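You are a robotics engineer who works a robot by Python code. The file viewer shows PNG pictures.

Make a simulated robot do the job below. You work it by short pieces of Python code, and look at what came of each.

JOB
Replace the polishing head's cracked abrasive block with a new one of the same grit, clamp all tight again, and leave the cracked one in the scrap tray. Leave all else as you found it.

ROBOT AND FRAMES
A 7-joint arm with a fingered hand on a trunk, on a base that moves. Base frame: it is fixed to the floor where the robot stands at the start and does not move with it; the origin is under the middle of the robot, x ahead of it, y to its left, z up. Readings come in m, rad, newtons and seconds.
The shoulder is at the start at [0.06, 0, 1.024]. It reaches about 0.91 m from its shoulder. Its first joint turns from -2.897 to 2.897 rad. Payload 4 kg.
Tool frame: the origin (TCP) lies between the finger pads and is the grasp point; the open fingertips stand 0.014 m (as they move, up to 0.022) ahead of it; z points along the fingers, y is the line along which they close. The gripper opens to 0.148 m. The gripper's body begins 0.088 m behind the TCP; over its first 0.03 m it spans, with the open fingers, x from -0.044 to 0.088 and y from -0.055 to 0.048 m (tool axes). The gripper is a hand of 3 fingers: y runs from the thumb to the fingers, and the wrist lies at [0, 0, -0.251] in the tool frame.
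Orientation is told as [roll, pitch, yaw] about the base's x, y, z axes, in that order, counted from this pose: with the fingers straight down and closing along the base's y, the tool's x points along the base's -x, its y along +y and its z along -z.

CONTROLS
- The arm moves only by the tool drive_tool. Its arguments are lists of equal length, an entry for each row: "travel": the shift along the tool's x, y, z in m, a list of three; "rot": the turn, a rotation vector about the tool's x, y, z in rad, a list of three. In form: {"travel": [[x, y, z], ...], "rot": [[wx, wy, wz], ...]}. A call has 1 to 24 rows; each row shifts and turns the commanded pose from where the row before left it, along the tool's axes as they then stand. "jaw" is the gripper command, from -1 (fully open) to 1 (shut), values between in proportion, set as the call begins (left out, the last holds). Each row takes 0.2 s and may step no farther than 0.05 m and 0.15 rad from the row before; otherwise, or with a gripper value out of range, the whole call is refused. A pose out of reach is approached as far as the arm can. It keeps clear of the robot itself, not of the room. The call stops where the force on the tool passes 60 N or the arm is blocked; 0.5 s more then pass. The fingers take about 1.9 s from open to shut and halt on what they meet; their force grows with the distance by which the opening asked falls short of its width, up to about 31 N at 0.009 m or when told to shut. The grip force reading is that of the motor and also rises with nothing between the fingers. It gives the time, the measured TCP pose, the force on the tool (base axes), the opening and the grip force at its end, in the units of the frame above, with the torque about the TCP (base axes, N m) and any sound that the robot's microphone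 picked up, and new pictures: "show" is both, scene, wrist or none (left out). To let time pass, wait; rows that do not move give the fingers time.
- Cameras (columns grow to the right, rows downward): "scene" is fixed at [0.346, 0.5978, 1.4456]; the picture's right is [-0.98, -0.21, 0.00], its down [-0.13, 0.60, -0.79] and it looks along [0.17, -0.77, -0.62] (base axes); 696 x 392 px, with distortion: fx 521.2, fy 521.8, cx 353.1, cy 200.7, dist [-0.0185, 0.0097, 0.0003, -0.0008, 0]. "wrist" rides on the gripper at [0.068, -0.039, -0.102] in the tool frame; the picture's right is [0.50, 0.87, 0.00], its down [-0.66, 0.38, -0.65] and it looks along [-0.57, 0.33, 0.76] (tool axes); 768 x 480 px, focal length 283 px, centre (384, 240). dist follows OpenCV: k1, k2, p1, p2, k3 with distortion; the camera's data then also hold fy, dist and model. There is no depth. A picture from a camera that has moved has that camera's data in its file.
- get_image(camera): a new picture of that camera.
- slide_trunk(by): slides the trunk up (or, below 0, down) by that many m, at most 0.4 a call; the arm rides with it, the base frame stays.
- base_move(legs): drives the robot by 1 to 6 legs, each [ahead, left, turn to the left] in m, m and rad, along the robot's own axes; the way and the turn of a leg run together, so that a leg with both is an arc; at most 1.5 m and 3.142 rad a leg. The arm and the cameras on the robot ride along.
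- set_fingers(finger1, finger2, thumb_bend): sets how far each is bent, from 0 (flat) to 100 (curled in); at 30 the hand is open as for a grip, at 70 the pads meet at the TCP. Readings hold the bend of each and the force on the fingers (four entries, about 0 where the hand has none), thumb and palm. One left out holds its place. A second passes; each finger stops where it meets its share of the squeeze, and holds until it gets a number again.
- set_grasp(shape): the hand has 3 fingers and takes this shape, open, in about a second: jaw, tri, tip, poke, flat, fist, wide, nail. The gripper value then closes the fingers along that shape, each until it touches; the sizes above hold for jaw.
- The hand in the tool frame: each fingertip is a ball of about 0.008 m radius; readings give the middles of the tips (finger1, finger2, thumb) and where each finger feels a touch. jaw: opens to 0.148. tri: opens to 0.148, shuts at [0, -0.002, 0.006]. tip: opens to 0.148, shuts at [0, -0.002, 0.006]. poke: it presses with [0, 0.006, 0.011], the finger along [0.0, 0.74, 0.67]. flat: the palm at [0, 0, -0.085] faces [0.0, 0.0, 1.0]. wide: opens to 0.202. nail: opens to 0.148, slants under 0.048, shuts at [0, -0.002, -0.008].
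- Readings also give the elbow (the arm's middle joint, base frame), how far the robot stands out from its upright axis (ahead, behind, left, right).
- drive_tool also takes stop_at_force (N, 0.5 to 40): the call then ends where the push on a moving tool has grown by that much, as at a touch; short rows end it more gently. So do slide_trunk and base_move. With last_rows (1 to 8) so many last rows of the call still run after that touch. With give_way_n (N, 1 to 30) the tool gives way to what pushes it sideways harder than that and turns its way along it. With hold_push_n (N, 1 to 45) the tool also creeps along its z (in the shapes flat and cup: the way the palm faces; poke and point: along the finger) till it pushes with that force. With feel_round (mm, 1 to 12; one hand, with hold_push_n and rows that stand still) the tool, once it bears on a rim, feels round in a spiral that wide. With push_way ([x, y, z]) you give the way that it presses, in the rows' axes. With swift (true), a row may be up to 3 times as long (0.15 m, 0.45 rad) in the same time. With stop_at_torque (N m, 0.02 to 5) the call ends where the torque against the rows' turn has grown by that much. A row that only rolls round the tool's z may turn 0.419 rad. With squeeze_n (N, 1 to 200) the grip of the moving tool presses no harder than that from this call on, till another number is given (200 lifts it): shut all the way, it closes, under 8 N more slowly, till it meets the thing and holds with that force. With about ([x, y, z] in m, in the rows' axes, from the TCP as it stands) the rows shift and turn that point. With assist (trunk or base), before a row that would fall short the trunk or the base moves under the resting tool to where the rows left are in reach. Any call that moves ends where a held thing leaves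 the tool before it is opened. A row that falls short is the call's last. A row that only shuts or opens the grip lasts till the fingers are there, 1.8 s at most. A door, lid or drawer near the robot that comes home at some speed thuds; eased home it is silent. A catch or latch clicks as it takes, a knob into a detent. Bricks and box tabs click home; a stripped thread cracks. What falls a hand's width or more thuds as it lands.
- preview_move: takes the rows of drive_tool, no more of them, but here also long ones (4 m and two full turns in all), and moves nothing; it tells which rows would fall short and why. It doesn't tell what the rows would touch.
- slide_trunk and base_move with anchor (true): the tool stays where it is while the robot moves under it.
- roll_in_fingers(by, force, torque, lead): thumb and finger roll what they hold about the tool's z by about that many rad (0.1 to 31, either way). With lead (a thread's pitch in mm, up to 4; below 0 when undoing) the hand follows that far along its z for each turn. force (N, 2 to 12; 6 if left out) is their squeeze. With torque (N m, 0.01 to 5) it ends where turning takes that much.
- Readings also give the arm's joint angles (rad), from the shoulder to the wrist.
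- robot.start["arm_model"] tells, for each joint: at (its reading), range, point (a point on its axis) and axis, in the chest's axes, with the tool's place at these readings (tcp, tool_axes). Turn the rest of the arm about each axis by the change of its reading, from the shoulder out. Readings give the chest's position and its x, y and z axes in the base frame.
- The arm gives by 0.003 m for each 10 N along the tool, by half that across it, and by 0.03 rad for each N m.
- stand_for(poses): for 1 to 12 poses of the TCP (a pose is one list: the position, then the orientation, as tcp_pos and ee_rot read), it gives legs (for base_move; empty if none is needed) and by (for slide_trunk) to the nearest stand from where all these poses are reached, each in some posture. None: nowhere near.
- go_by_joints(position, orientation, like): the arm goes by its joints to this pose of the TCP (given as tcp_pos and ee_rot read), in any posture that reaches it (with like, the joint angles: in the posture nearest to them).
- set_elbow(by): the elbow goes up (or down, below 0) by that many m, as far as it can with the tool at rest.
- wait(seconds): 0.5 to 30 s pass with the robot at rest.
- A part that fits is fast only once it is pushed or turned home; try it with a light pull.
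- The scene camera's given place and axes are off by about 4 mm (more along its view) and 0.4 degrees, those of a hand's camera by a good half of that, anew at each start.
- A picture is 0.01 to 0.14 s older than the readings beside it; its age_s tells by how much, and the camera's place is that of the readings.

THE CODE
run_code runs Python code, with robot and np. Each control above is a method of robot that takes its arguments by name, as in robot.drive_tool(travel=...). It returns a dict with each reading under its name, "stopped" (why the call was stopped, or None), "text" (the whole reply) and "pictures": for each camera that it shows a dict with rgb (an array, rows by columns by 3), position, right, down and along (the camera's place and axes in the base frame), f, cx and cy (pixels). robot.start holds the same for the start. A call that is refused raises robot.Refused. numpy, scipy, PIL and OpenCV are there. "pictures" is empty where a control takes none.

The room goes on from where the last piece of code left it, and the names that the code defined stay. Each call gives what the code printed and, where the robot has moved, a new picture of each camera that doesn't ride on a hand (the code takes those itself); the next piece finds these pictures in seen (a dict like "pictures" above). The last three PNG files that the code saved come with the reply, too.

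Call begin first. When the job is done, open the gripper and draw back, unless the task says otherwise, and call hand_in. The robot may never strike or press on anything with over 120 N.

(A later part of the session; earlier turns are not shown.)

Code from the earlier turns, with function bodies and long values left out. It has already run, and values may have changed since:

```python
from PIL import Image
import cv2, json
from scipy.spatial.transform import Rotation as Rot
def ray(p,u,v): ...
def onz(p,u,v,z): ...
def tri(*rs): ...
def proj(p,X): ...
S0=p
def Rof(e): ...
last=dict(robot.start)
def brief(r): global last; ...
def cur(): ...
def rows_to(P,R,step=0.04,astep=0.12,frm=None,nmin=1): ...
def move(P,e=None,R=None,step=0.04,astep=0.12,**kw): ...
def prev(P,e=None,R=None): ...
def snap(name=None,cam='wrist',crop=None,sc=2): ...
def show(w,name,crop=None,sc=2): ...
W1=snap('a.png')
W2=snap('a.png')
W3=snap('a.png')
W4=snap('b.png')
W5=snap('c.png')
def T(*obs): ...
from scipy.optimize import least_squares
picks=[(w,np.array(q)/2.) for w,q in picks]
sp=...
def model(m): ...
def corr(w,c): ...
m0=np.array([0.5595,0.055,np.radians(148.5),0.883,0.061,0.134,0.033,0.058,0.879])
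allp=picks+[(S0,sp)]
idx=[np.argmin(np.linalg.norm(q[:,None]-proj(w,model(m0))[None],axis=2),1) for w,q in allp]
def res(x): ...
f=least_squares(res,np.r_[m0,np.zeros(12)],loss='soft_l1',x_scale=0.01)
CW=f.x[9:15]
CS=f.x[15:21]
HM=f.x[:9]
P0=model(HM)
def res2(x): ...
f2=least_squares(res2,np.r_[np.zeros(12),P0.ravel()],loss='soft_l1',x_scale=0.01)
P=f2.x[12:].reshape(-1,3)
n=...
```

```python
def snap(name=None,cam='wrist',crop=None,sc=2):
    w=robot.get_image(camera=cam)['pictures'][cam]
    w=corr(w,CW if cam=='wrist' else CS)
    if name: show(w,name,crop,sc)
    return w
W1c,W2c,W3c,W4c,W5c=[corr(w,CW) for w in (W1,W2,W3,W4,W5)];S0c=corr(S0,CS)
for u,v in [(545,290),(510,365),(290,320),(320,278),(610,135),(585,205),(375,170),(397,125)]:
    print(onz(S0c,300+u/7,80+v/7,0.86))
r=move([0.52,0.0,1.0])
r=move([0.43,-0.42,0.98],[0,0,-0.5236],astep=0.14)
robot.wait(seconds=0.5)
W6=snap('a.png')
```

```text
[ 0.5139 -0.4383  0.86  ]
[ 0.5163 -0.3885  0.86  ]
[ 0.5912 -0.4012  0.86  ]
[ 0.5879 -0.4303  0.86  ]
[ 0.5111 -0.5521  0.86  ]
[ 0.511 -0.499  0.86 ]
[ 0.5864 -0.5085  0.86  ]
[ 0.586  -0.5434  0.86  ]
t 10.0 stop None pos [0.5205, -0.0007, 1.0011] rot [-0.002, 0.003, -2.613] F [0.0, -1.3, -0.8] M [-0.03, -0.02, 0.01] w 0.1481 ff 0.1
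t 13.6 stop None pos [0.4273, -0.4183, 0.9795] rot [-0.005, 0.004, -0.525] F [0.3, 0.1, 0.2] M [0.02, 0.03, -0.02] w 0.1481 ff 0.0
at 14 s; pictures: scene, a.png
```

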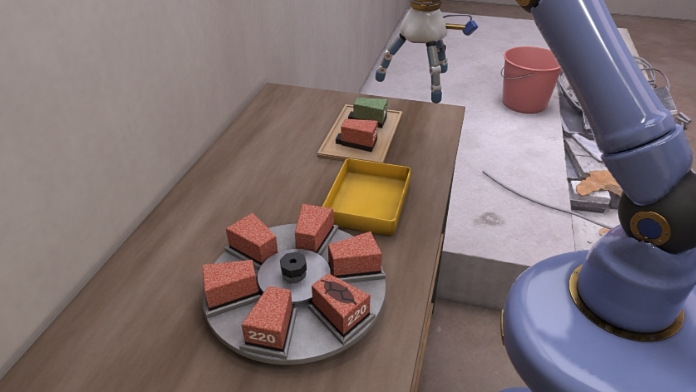

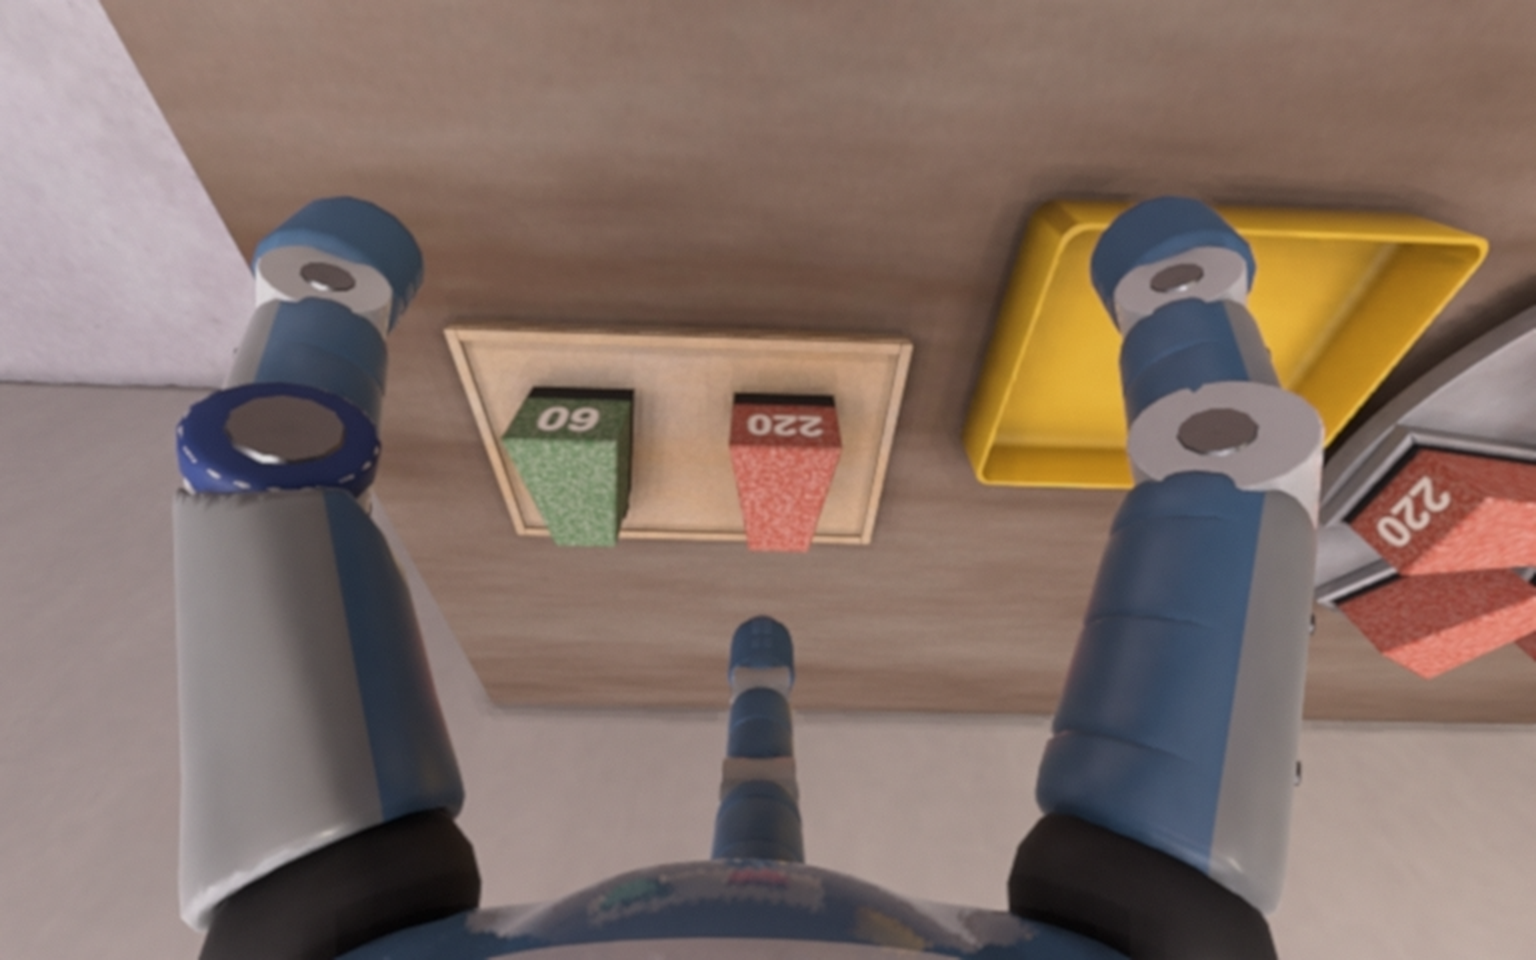

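```python
r=move([0.54,-0.41,0.91],[0,0,-0.5236],astep=0.14)
robot.wait(seconds=0.5)
W7=snap('a.png')
r=move([0.55,-0.36,0.91],[0,0,-2.094],astep=0.14)
robot.wait(seconds=0.5)
W8=snap('b.png')
r=move([0.58,-0.40,0.91],[0,0,-3.14],astep=0.14)
robot.wait(seconds=0.5)
W9=snap('c.png')
```

```text
t 15.9 stop None pos [0.5414, -0.4102, 0.9104] rot [0.004, 0.001, -0.527] F [-0.2, 0.6, 0.5] M [0.01, 0.0, 0.02] w 0.1481 ff 0.1
t 19.2 stop None pos [0.5499, -0.3592, 0.913] rot [0.005, -0.004, -2.09] F [0.1, -0.4, -0.9] M [0.03, -0.01, -0.01] w 0.1481 ff 0.1
t 21.7 stop None pos [0.5758, -0.3956, 0.9081] rot [0.0, 0.001, -3.039] F [0.0, -0.8, -0.9] M [0.0, 0.03, 0.03] w 0.1481 ff 0.0
at 22 s; pictures: scene, a.png, b.png, c.png
```

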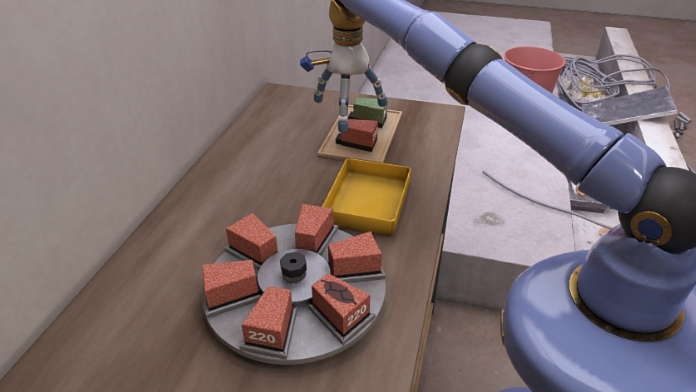

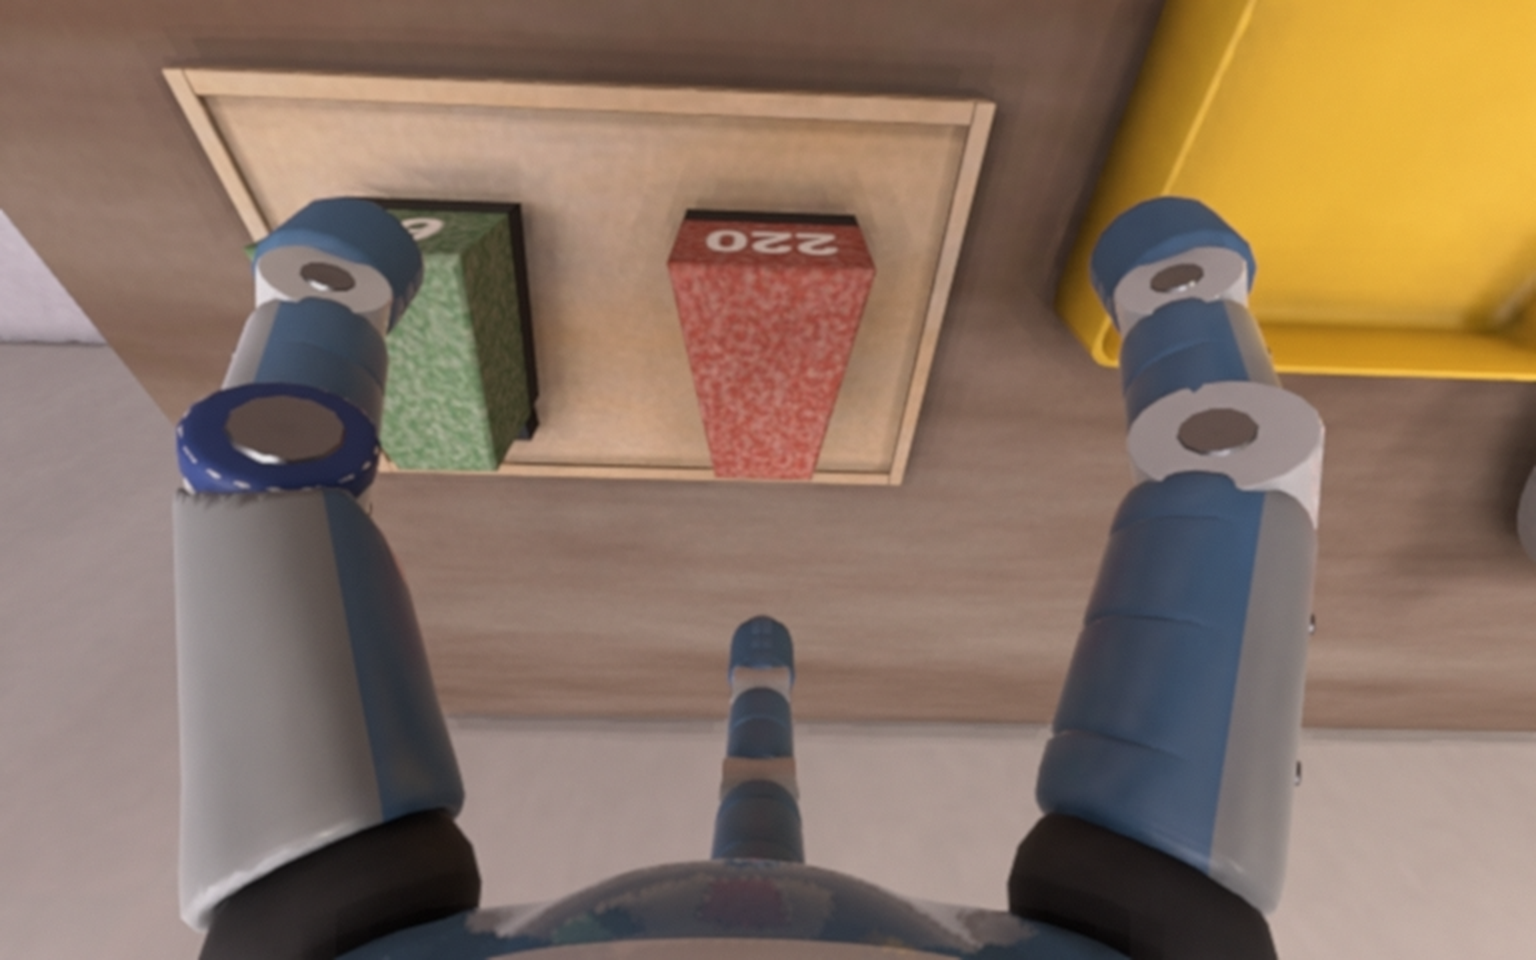

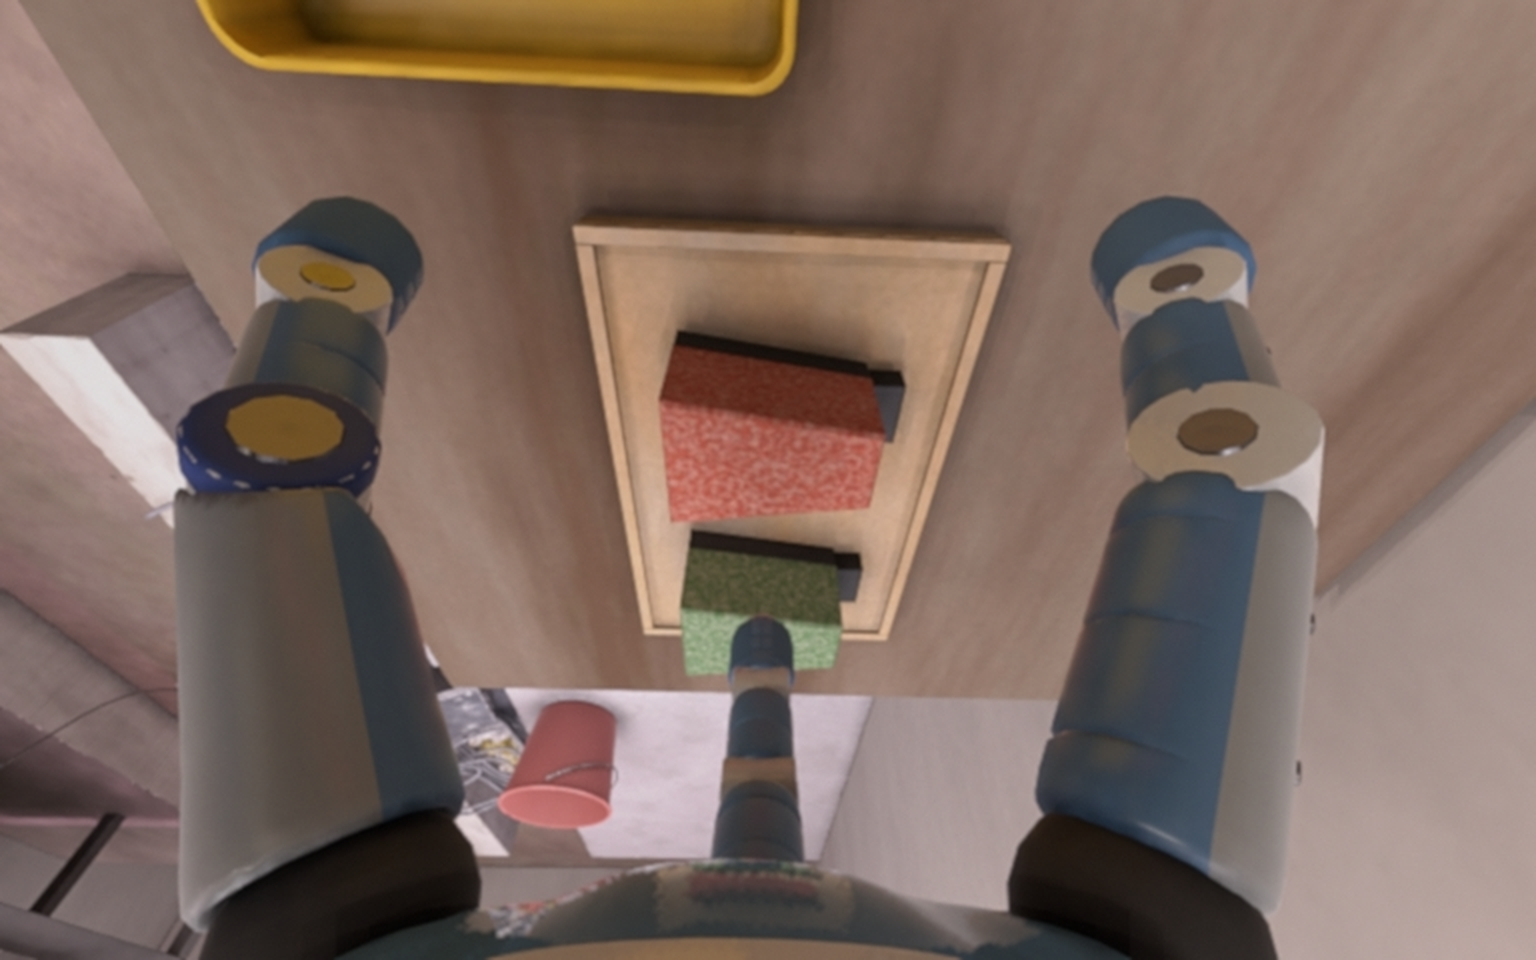

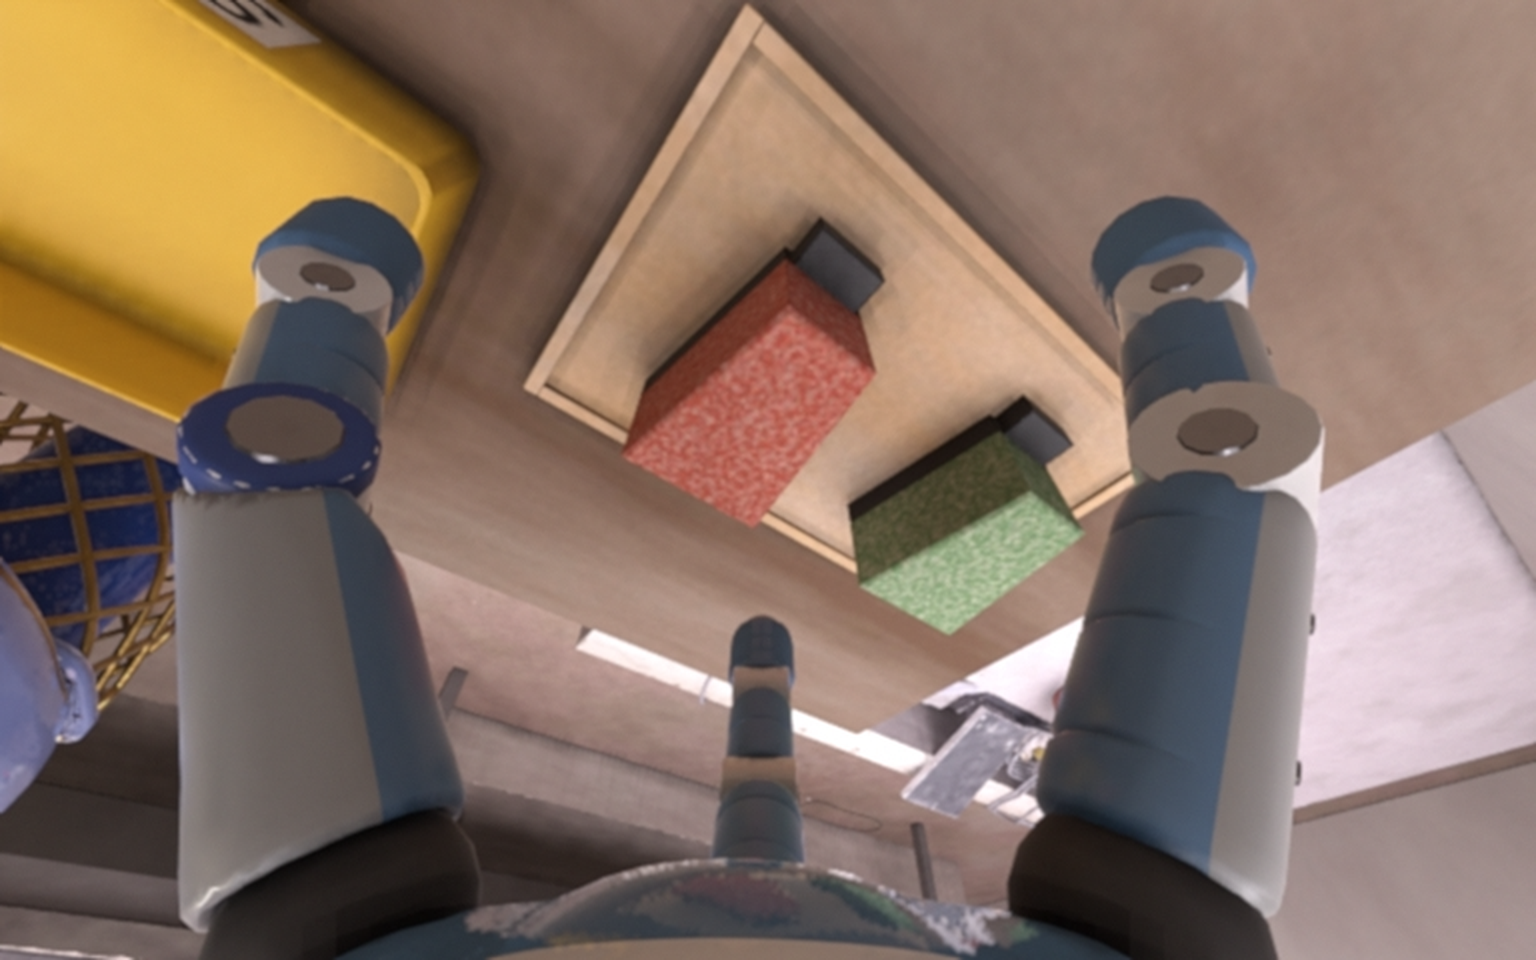

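```python
def T(*obs): 
    x,e=tri(*[ray(w,u/2,v/2) for w,u,v in obs]); return x,np.round(np.array(e)*1000,1)
print('out +y',T((W6,841,447),(W7,875,269),(W8,660,400),(W9,623,455)))
print('out -y',T((W6,729,444),(W7,669,263),(W8,672,522),(W9,752,526)))
print('in +y',T((W6,808,551),(W7,812,479),(W8,885,436),(W9,788,303)))
print('in -y',T((W6,751,550),(W7,715,477),(W8,869,507),(W9,875,371)))
print('bottom out +y',T((W6,834,396),(W7,855,215),(W8,679,332)))
print('red bottom out +y',T((W6,835,406),(W7,858,226),(W8,676,344)))
print('toe top +y',T((W8,904,386),(W9,822,229)))
print('toe top -y',T((W8,893,442),(W9,884,279)))
print('board corners',T((W6,913,341),(W7,996,102),(W8,573,227),(W9,524,387)),T((W6,870,545),(W7,902,486),(W8,1011,245),(W9,748,4)))
print('tray',T((W6,1490,246),(W1c,500,0)) )
# heights of the head's parts
def fitcirc(obs):
    def rs(x):
        o=[]
        for w,pts in obs:
            for u,v in pts:
                X=onz(w,u/2,v/2,x[2]);o.append(np.hypot(X[0]-x[0],X[1]-x[1])-x[3])
        return o
    f=least_squares(rs,[0.56,0.056,0.85,0.06]);return f.x,np.abs(f.fun).max()
print('disc',fitcirc([(W3c,[(582,280),(951,280),(767,462),(640,160),(893,160)]),(W4c,[(577,275),(946,275),(762,101),(762,457)]),(W5c,[(571,270),(942,270),(757,97),(757,456)]),(W2c,[(598,375),(926,375),(762,517)])]))
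print('plate',fitcirc([(W1c,[(758,168),(504,400),(1016,400),(600,221),(920,221)]),(W4c,[(278,60),(1247,60),(762,568)]),(W5c,[(269,50),(1242,50),(757,569)])]))
```

```text
out +y (array([ 0.517 , -0.3803,  0.8587]), array([1.1, 1.5, 1. , 1.4]))
out -y (array([ 0.5151, -0.4354,  0.8589]), array([1. , 1.2, 0.7, 1.1]))
in +y (array([ 0.592 , -0.3936,  0.8587]), array([0.9, 1.3, 0.4, 0.8]))
in -y (array([ 0.5907, -0.4273,  0.859 ]), array([0.8, 0.6, 0.6, 1.2]))
bottom out +y (array([ 0.5177, -0.3796,  0.8099]), array([0.7, 1.1, 0.6]))
red bottom out +y (array([ 0.518 , -0.3798,  0.8198]), array([0.9, 1. , 0.3]))
toe top +y (array([ 0.6059, -0.3983,  0.8203]), array([0.9, 0.9]))
toe top -y (array([ 0.6058, -0.4256,  0.8207]), array([0.7, 0.7]))
board corners (array([ 0.4851, -0.3413,  0.8106]), array([1.1, 1.6, 0.7, 1.1])) (array([ 0.6367, -0.3467,  0.8119]), array([0.7, 1.7, 0.6, 1.6]))
tray (array([ 0.4285, -0.12  ,  0.8401]), array([1.1, 1.1]))
disc (array([0.5599, 0.0568, 0.8516, 0.0571]), np.float64(0.0018692705656613087))
plate (array([0.5591, 0.0576, 0.8329, 0.1452]), np.float64(0.0017193235756959857))
at 22 s; pictures: none, as the robot has not moved
```

```python
r=move([0.52,-0.30,0.97],[0,0,-2.8])
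r=move([0.5597,0.0567,0.96],[0,0,-2.8])
r=brief(robot.set_grasp(shape='tri'))
def jaw(j,n=3,**kw):
    r=robot.drive_tool(travel=[[0,0,0]]*n,rot=[[0,0,0]]*n,jaw=j,**kw);brief(r);print('  tips',r['fingertips'],'bend',r['bend'],'ff',r['finger forces']);return r
for j in (-0.4,-0.1,0.1,0.3,0.5):
    jaw(j,4)
print(last['text'])
w=snap('a.png')
```

```text
t 23.6 stop None pos [0.5189, -0.3005, 0.9693] rot [0.003, 0.003, -2.793] F [0.1, -0.5, 0.3] M [-0.02, 0.02, -0.01] w 0.1481 ff 0.1
t 25.9 stop None pos [0.5599, 0.0552, 0.9607] rot [-0.005, -0.005, -2.805] F [0.0, -0.6, 0.4] M [-0.03, -0.01, 0.01] w 0.1481 ff 0.0
t 26.8 stop None pos [0.56, 0.0554, 0.9605] rot [-0.008, -0.005, -2.804] F [0.1, 0.0, 0.0] M [-0.02, -0.02, 0.0] w 0.1481 ff 0.0
t 28.8 stop None pos [0.56, 0.0554, 0.9605] rot [-0.008, -0.005, -2.804] F [0.0, -0.1, 0.7] M [-0.03, 0.01, -0.01] w 0.1027 ff 0.1
  tips [[0.0512, 0.0298, 0.006], [-0.0525, 0.0297, 0.0064], [-0.0007, -0.0601, 0.0066]] bend [42.0, 42.0, 42.0] ff [0.1, 0.1, 0.0, 0.1, 0.0, 0.0]
t 30.1 stop None pos [0.56, 0.0554, 0.9605] rot [-0.008, -0.005, -2.804] F [-0.5, 0.7, 0.6] M [-0.01, 0.01, 0.03] w 0.0818 ff 0.1
  tips [[0.0422, 0.0236, 0.0057], [-0.0418, 0.0241, 0.0065], [-0.0005, -0.0492, 0.0061]] bend [48.0, 48.0, 48.0] ff [0.0, 0.0, 0.1, 0.1, 0.0, 0.0]
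t 32.1 stop None pos [0.56, 0.0554, 0.9605] rot [-0.008, -0.005, -2.804] F [-0.8, -0.1, 0.1] M [0.0, 0.04, -0.01] w 0.067 ff 0.0
  tips [[0.0367, 0.0198, 0.0063], [-0.0347, 0.0205, 0.0055], [-0.0003, -0.0411, 0.0063]] bend [52.0, 52.0, 52.0] ff [0.1, 0.1, 0.0, 0.0, 0.1, 0.0]
t 33.8 stop None pos [0.56, 0.0554, 0.9605] rot [-0.008, -0.005, -2.804] F [-0.2, 0.5, 0.3] M [0.02, 0.01, -0.02] w 0.0521 ff 0.0
  tips [[0.029, 0.0173, 0.0066], [-0.0294, 0.0168, 0.0063], [-0.0001, -0.0339, 0.0064]] bend [56.0, 56.0, 56.0] ff [0.1, 0.0, 0.0, 0.1, 0.0, 0.0]
t 35.4 stop None pos [0.56, 0.0554, 0.9605] rot [-0.008, -0.005, -2.804] F [-0.2, 0.0, 0.5] M [-0.01, 0.02, 0.0] w 0.0384 ff 0.2
  tips [[0.0221, 0.0126, 0.0056], [-0.0226, 0.0127, 0.0053], [-0.0004, -0.0264, 0.0054]] bend [60.0, 60.0, 60.0] ff [0.0, 0.0, 0.1, 0.1, 0.1, 0.1]
t: 35.4
tcp_pos: [0.56, 0.0554, 0.9605]
ee_rot: [-0.008, -0.005, -2.804]
contact_force: [-0.2, 0.0, 0.5]
mean force: [-0.01, 0.16, -0.02]
moment: [-0.01, 0.02, 0.0]
width: 0.0384
finger_force: 0.2
shape: tri
bend: [60.0, 60.0, 60.0]
finger forces: [0.0, 0.0, 0.1, 0.1, 0.1, 0.1]
fingertips: [[0.0221, 0.0126, 0.0056], [-0.0226, 0.0127, 0.0053], [-0.0004, -0.0264, 0.0054]]
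joint angles: [-0.67, 0.641, -0.862, 1.468, 0.499, 1.271, 0.988]
elbow: [0.2507, 0.1165, 1.2786]
joints allow a turn about the tool's z of: [2.269, -4.363]
trunk travel left (down, up): [-0.459, 0.131]
robot x, y, heading: [-0.0009, -0.0009, -0.003]
stands out: [0.638, 0.285, 0.317, 0.261]
chest position: [0.0011, 0.0, 1.0238]
chest axes: [[1.0, 0.0, -0.0001], [0.0, 1.0, -0.0001], [0.0001, 0.0001, 1.0]]
at 35 s; pictures: scene, a.png
```

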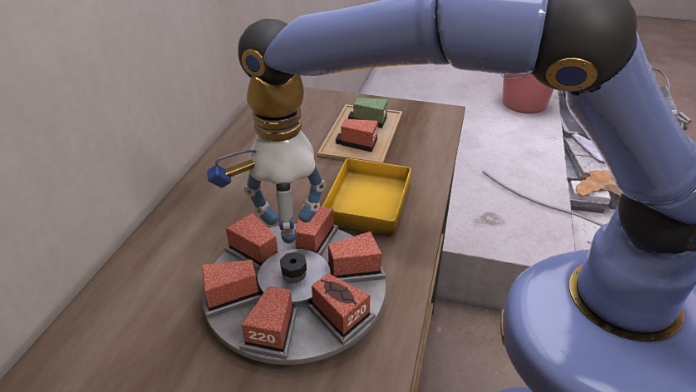

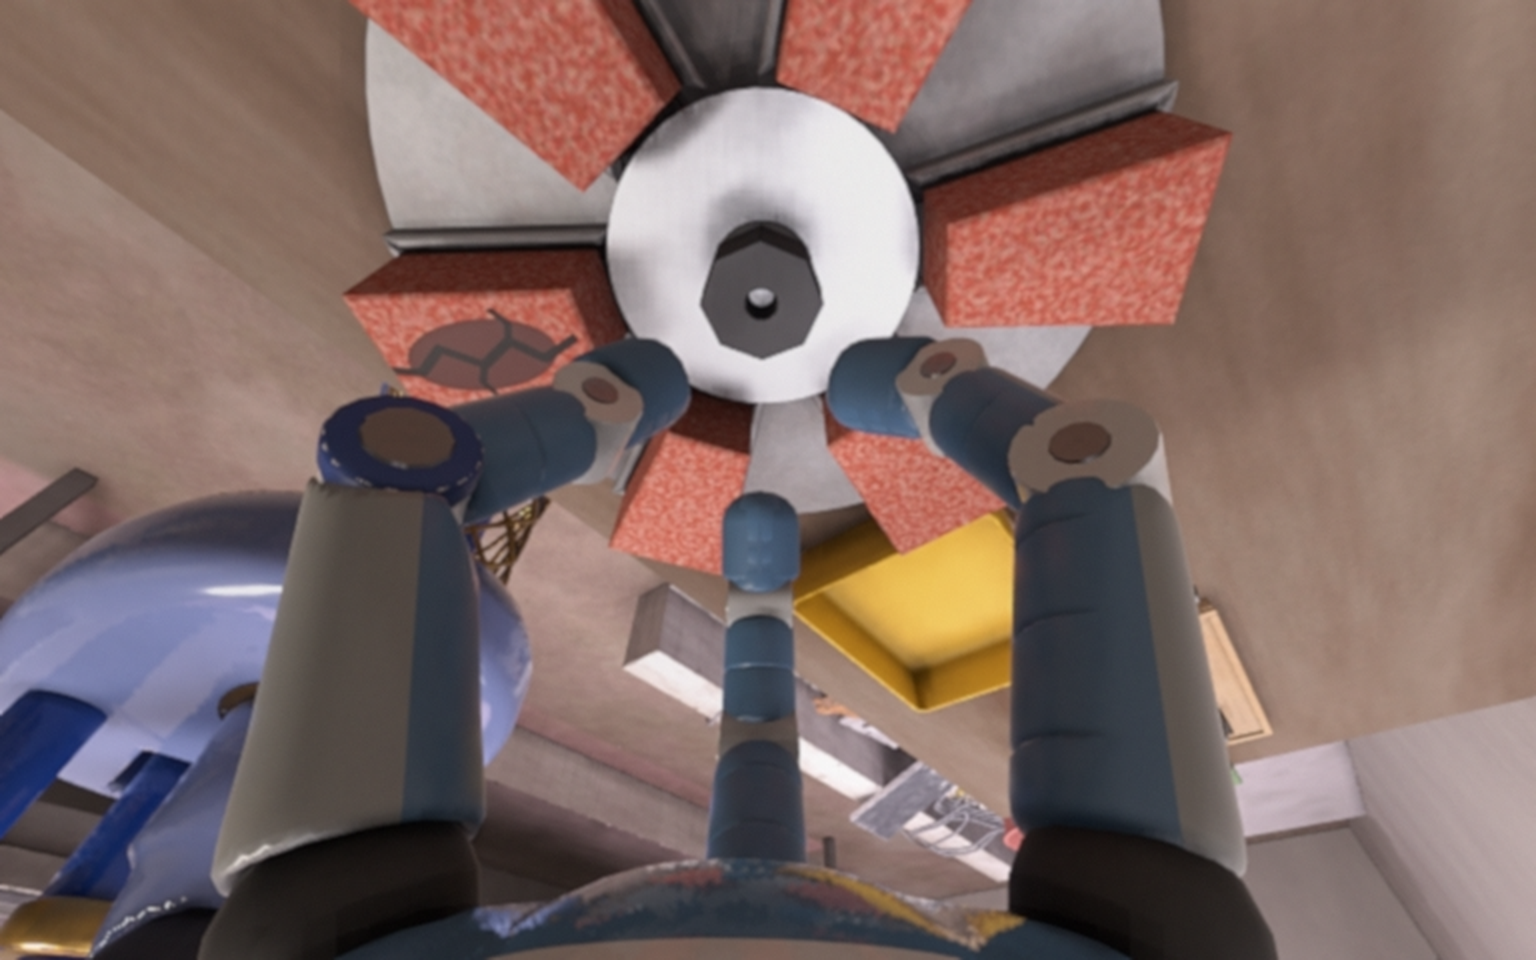

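```python
def overlay(w,name,polys,crop=None,sc=5):
    im=Image.fromarray(w['rgb'])
    if crop is None: crop=(0,0,im.width,im.height)
    im=im.crop(crop);im=np.array(im.resize((int(im.width*sc),int(im.height*sc)),Image.LANCZOS))
    im=(255*(im/255.)**0.7).astype(np.uint8)
    for P,c in polys:
        q=(proj(w,np.array(P))-crop[:2])*sc
        cv2.polylines(im,[np.round(q*16).astype(np.int32)],True,c,1,cv2.LINE_AA,4)
    Image.fromarray(im).save(name)
def circ(c,r,z,n=40,a0=0): return [[c[0]+r*np.cos(a0+t),c[1]+r*np.sin(a0+t),z] for t in np.arange(n)*2*np.pi/n]
C=np.array([0.5597,0.0567])
pl=[(circ(C,0.0215,0.8785,8,np.radians(7)),(0,255,0)),(circ(C,0.0215,0.8645,8,np.radians(7)),(255,255,0)),(circ(C,0.02,0.8516),(0,255,255))]
overlay(W1c,'a.png',pl,(345,205,410,270),14)
overlay(S0c,'b.png',pl,(268,240,320,292),18)
overlay(S0c,'c.png',[],(268,240,320,292),18)
```

```text
at 35 s; pictures: a.png, b.png, c.png
```

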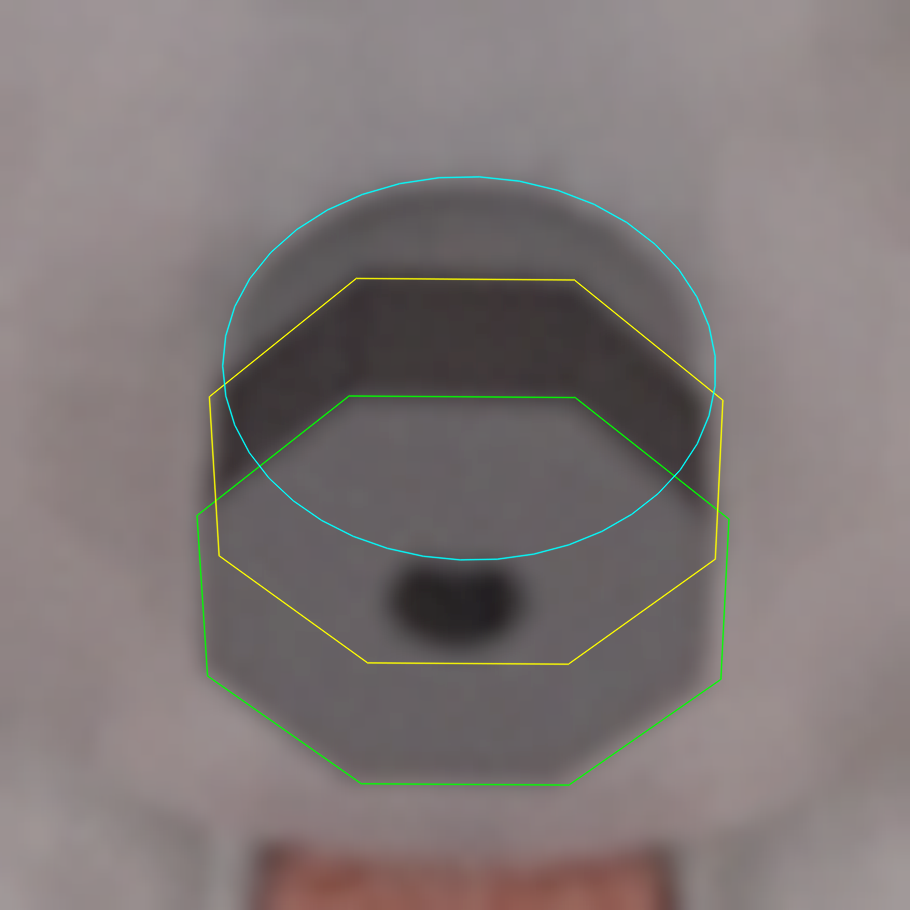

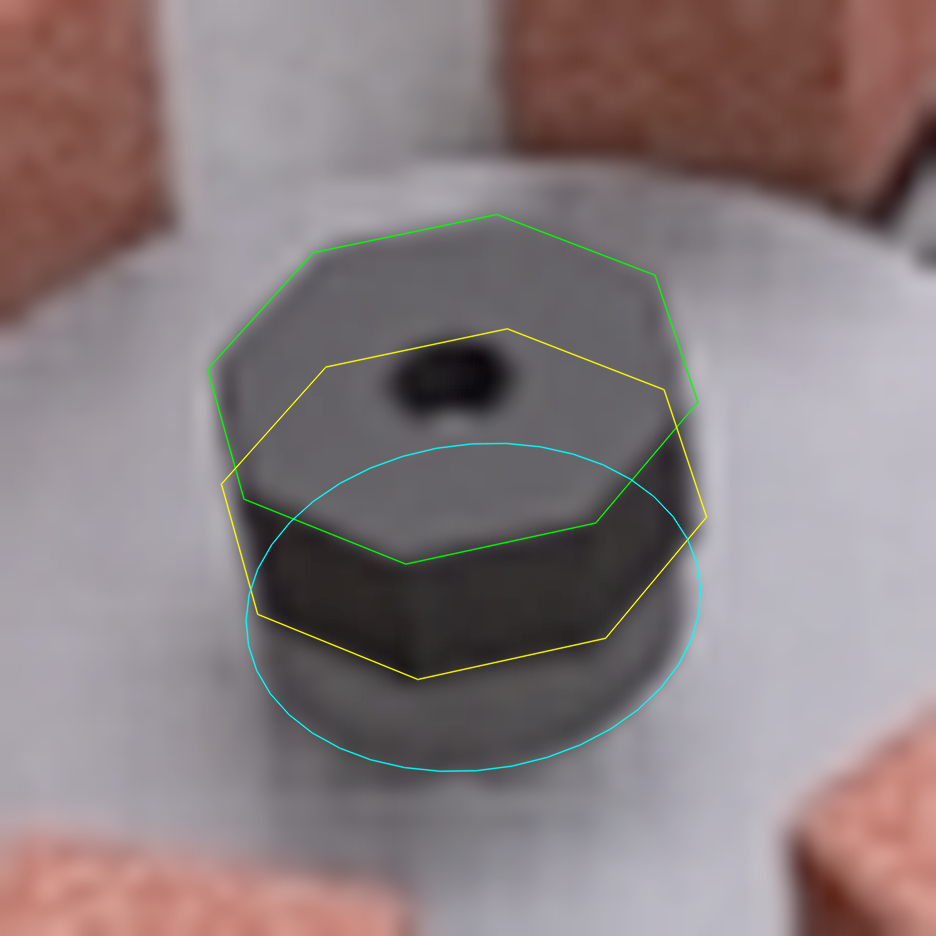

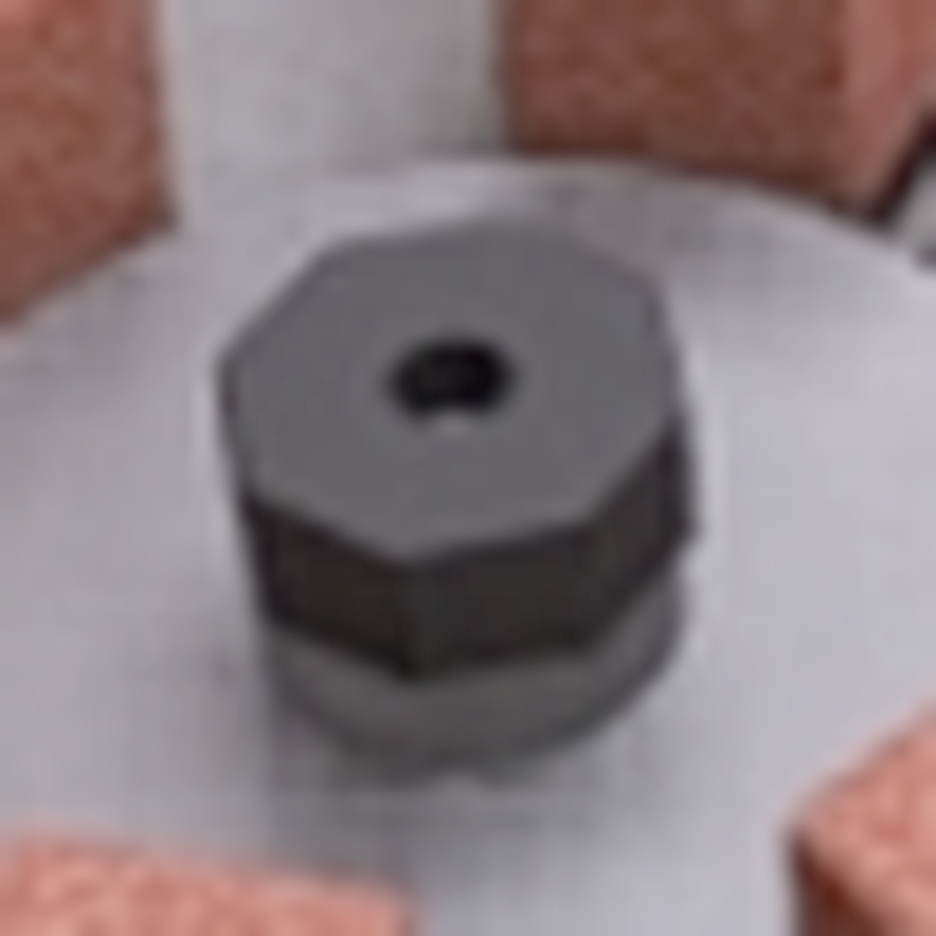

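```python
Y0=np.radians(-240.5)
jaw(0.28,2)
r=move([*C,0.92],[0,0,Y0],astep=0.14)
r=move([*C,0.895],[0,0,Y0])
r=move([*C,0.877],[0,0,Y0],step=0.005,stop_at_force=5)
print(r['text'])
w=snap('a.png')
```

```text
t 36.4 stop None pos [0.56, 0.0554, 0.9605] rot [-0.008, -0.005, -2.804] F [0.3, -0.2, -0.3] M [0.0, 0.0, -0.01] w 0.0546 ff 0.1
  tips [[0.0299, 0.0173, 0.0054], [-0.0308, 0.0165, 0.0065], [-0.0003, -0.0335, 0.0051]] bend [56.0, 56.0, 55.0] ff [0.0, 0.0, 0.0, 0.0, 0.0, 0.1]
t 38.9 stop None pos [0.5621, 0.0585, 0.921] rot [-0.005, 0.005, 2.084] F [0.8, -0.5, 1.3] M [-0.02, 0.04, 0.01] w 0.0545 ff 0.0
t 39.6 stop None pos [0.5584, 0.056, 0.8927] rot [0.003, 0.001, 2.091] F [-0.1, 0.3, 0.3] M [-0.01, 0.0, 0.0] w 0.0545 ff 0.0
t 40.7 stop None pos [0.5613, 0.0563, 0.8775] rot [0.006, 0.001, 2.083] F [-0.3, -0.5, 0.4] M [0.0, 0.02, 0.01] w 0.0545 ff 0.1
t: 40.7
tcp_pos: [0.5613, 0.0563, 0.8775]
ee_rot: [0.006, 0.001, 2.083]
contact_force: [-0.3, -0.5, 0.4]
moment: [0.0, 0.02, 0.01]
width: 0.0545
finger_force: 0.1
shape: tri
bend: [56.0, 56.0, 55.0]
finger forces: [0.0, 0.0, 0.1, 0.0, 0.1, 0.1]
fingertips: [[0.0299, 0.0173, 0.0054], [-0.0308, 0.0165, 0.0065], [-0.0003, -0.0335, 0.0051]]
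joint angles: [-0.792, 0.876, -1.079, 1.583, 0.813, 1.194, 2.175]
elbow: [0.2745, 0.1714, 1.2285]
joints allow a turn about the tool's z of: [1.047, -6.283]
trunk travel left (down, up): [-0.459, 0.131]
robot x, y, heading: [-0.0009, -0.0009, -0.003]
stands out: [0.657, 0.285, 0.317, 0.261]
chest position: [0.0011, 0.0001, 1.0242]
chest axes: [[1.0, 0.0, -0.0001], [0.0, 1.0, -0.0002], [0.0001, 0.0002, 1.0]]
at 41 s; pictures: scene, a.png
```

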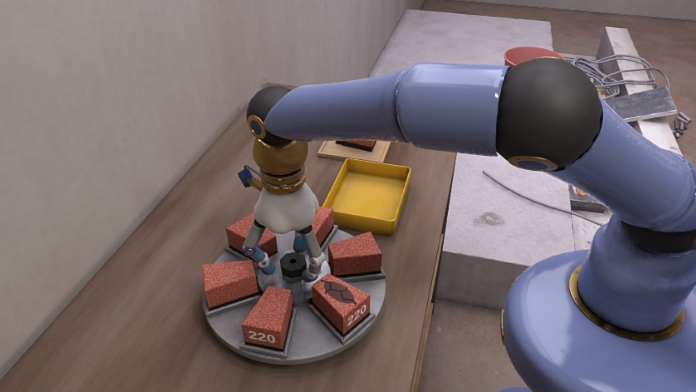

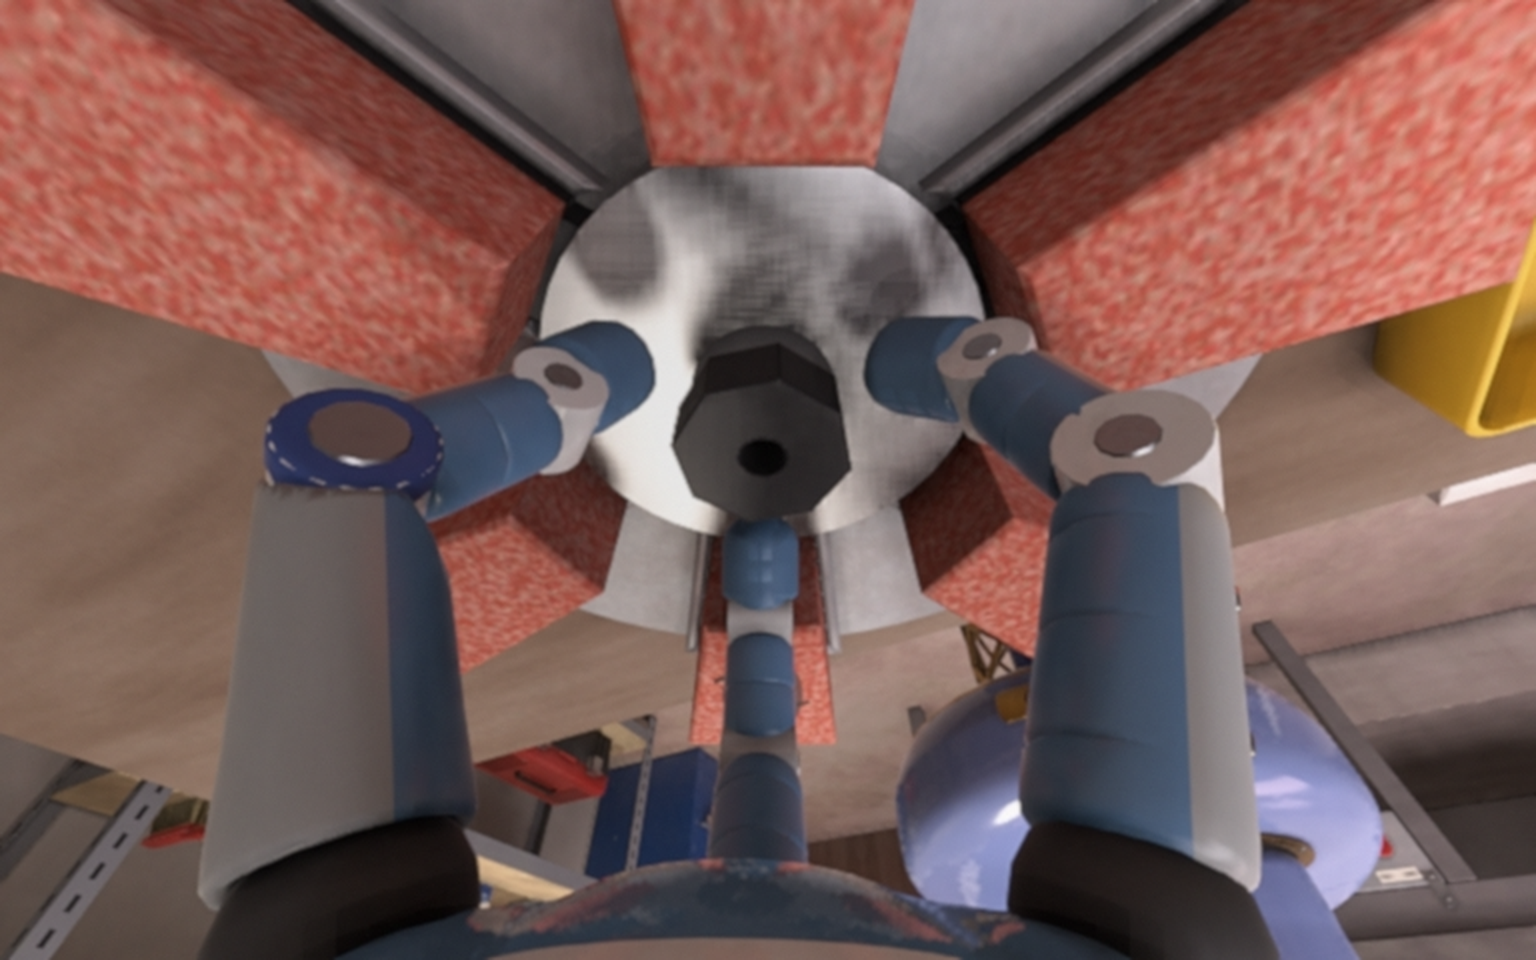

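```python
r=jaw(1.0,5)
def turn(a,dz=0,n=1,hold=2,**kw):
    r=robot.drive_tool(travel=[[0,0,dz/n]]*n+[[0,0,0]]*hold,rot=[[0,0,a/n]]*n+[[0,0,0]]*hold,**kw);brief(r)
    for k in r:
        if 'sound' in k or 'hear' in k: print('  SOUND',r[k])
    return r
print(r['text'])
for i in range(5):
    r=turn(-0.04)
print(r['text'])
w=snap('a.png')
```

```text
t 42.9 stop None pos [0.5612, 0.0562, 0.8774] rot [0.006, 0.001, 2.083] F [-0.8, 0.6, 0.2] M [0.03, 0.04, -0.03] w 0.0369 ff 22.0
  tips [[0.0226, 0.0132, 0.0044], [-0.0226, 0.0133, 0.005], [-0.0002, -0.0231, 0.0048]] bend [61.0, 61.0, 61.0] ff [18.9, 18.9, 0.1, 0.0, 19.4, 0.0]
t: 42.9
tcp_pos: [0.5612, 0.0562, 0.8774]
ee_rot: [0.006, 0.001, 2.083]
contact_force: [-0.8, 0.6, 0.2]
mean force: [-0.11, -0.28, 0.17]
moment: [0.03, 0.04, -0.03]
width: 0.0369
finger_force: 22.0
shape: tri
bend: [61.0, 61.0, 61.0]
finger forces: [18.9, 18.9, 0.1, 0.0, 19.4, 0.0]
fingertips: [[0.0226, 0.0132, 0.0044], [-0.0226, 0.0133, 0.005], [-0.0002, -0.0231, 0.0048]]
touch: [[0.0194, 0.0099, 0.0053], [-0.0192, 0.0107, 0.0048], [0.0006, -0.0181, 0.0048]]
joint angles: [-0.792, 0.876, -1.079, 1.583, 0.813, 1.194, 2.173]
elbow: [0.2745, 0.1714, 1.2285]
joints allow a turn about the tool's z of: [1.047, -6.283]
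trunk travel left (down, up): [-0.459, 0.131]
robot x, y, heading: [-0.0009, -0.0009, -0.003]
stands out: [0.657, 0.285, 0.317, 0.261]
chest position: [0.0012, 0.0, 1.0242]
chest axes: [[1.0, 0.0, -0.0002], [0.0, 1.0, -0.0001], [0.0002, 0.0001, 1.0]]
t 44.3 stop None pos [0.5612, 0.0561, 0.877] rot [0.001, 0.001, 2.122] F [0.8, -3.3, 0.0] M [0.0, 0.0, -0.13] w 0.0369 ff 30.8
t 45.0 stop None pos [0.561, 0.0563, 0.877] rot [0.002, 0.002, 2.163] F [0.1, -3.1, 0.5] M [-0.04, 0.02, -0.04] w 0.0369 ff 31.1
t 45.7 stop None pos [0.561, 0.0564, 0.877] rot [0.005, 0.002, 2.206] F [0.8, -3.3, 0.8] M [-0.01, 0.0, -0.06] w 0.0369 ff 31.1
t 46.4 stop None pos [0.561, 0.0564, 0.877] rot [0.004, 0.003, 2.241] F [-1.4, -1.9, 1.4] M [-0.02, 0.02, -0.04] w 0.037 ff 30.7
t 47.3 stop None pos [0.5601, 0.0558, 0.8784] rot [0.003, 0.003, 2.284] F [2.0, -0.4, -0.1] M [-0.02, -0.01, -0.01] w 0.0369 ff 22.1
t: 47.3
tcp_pos: [0.5601, 0.0558, 0.8784]
ee_rot: [0.003, 0.003, 2.284]
contact_force: [2.0, -0.4, -0.1]
mean force: [2.08, -0.47, 0.21]
moment: [-0.02, -0.01, -0.01]
width: 0.0369
finger_force: 22.1
shape: tri
bend: [61.0, 61.0, 61.0]
finger forces: [21.4, 20.2, 0.0, 0.1, 24.1, 0.1]
fingertips: [[0.022, 0.0125, 0.0046], [-0.0226, 0.0133, 0.005], [0.0001, -0.022, 0.0044]]
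touch: [[0.0192, 0.0084, 0.0047], [-0.0186, 0.0103, 0.0052], [0.0002, -0.0184, 0.0053]]
joint angles: [-0.778, 0.848, -1.038, 1.59, 0.777, 1.166, 1.995]
elbow: [0.2731, 0.1645, 1.2314]
joints allow a turn about the tool's z of: [1.222, -6.283]
trunk travel left (down, up): [-0.459, 0.131]
robot x, y, heading: [-0.0009, -0.0009, -0.003]
stands out: [0.664, 0.285, 0.317, 0.261]
chest position: [0.0013, 0.0, 1.0242]
chest axes: [[1.0, 0.0, -0.0003], [0.0, 1.0, -0.0001], [0.0003, 0.0001, 1.0]]
at 47 s; pictures: scene, a.png
```

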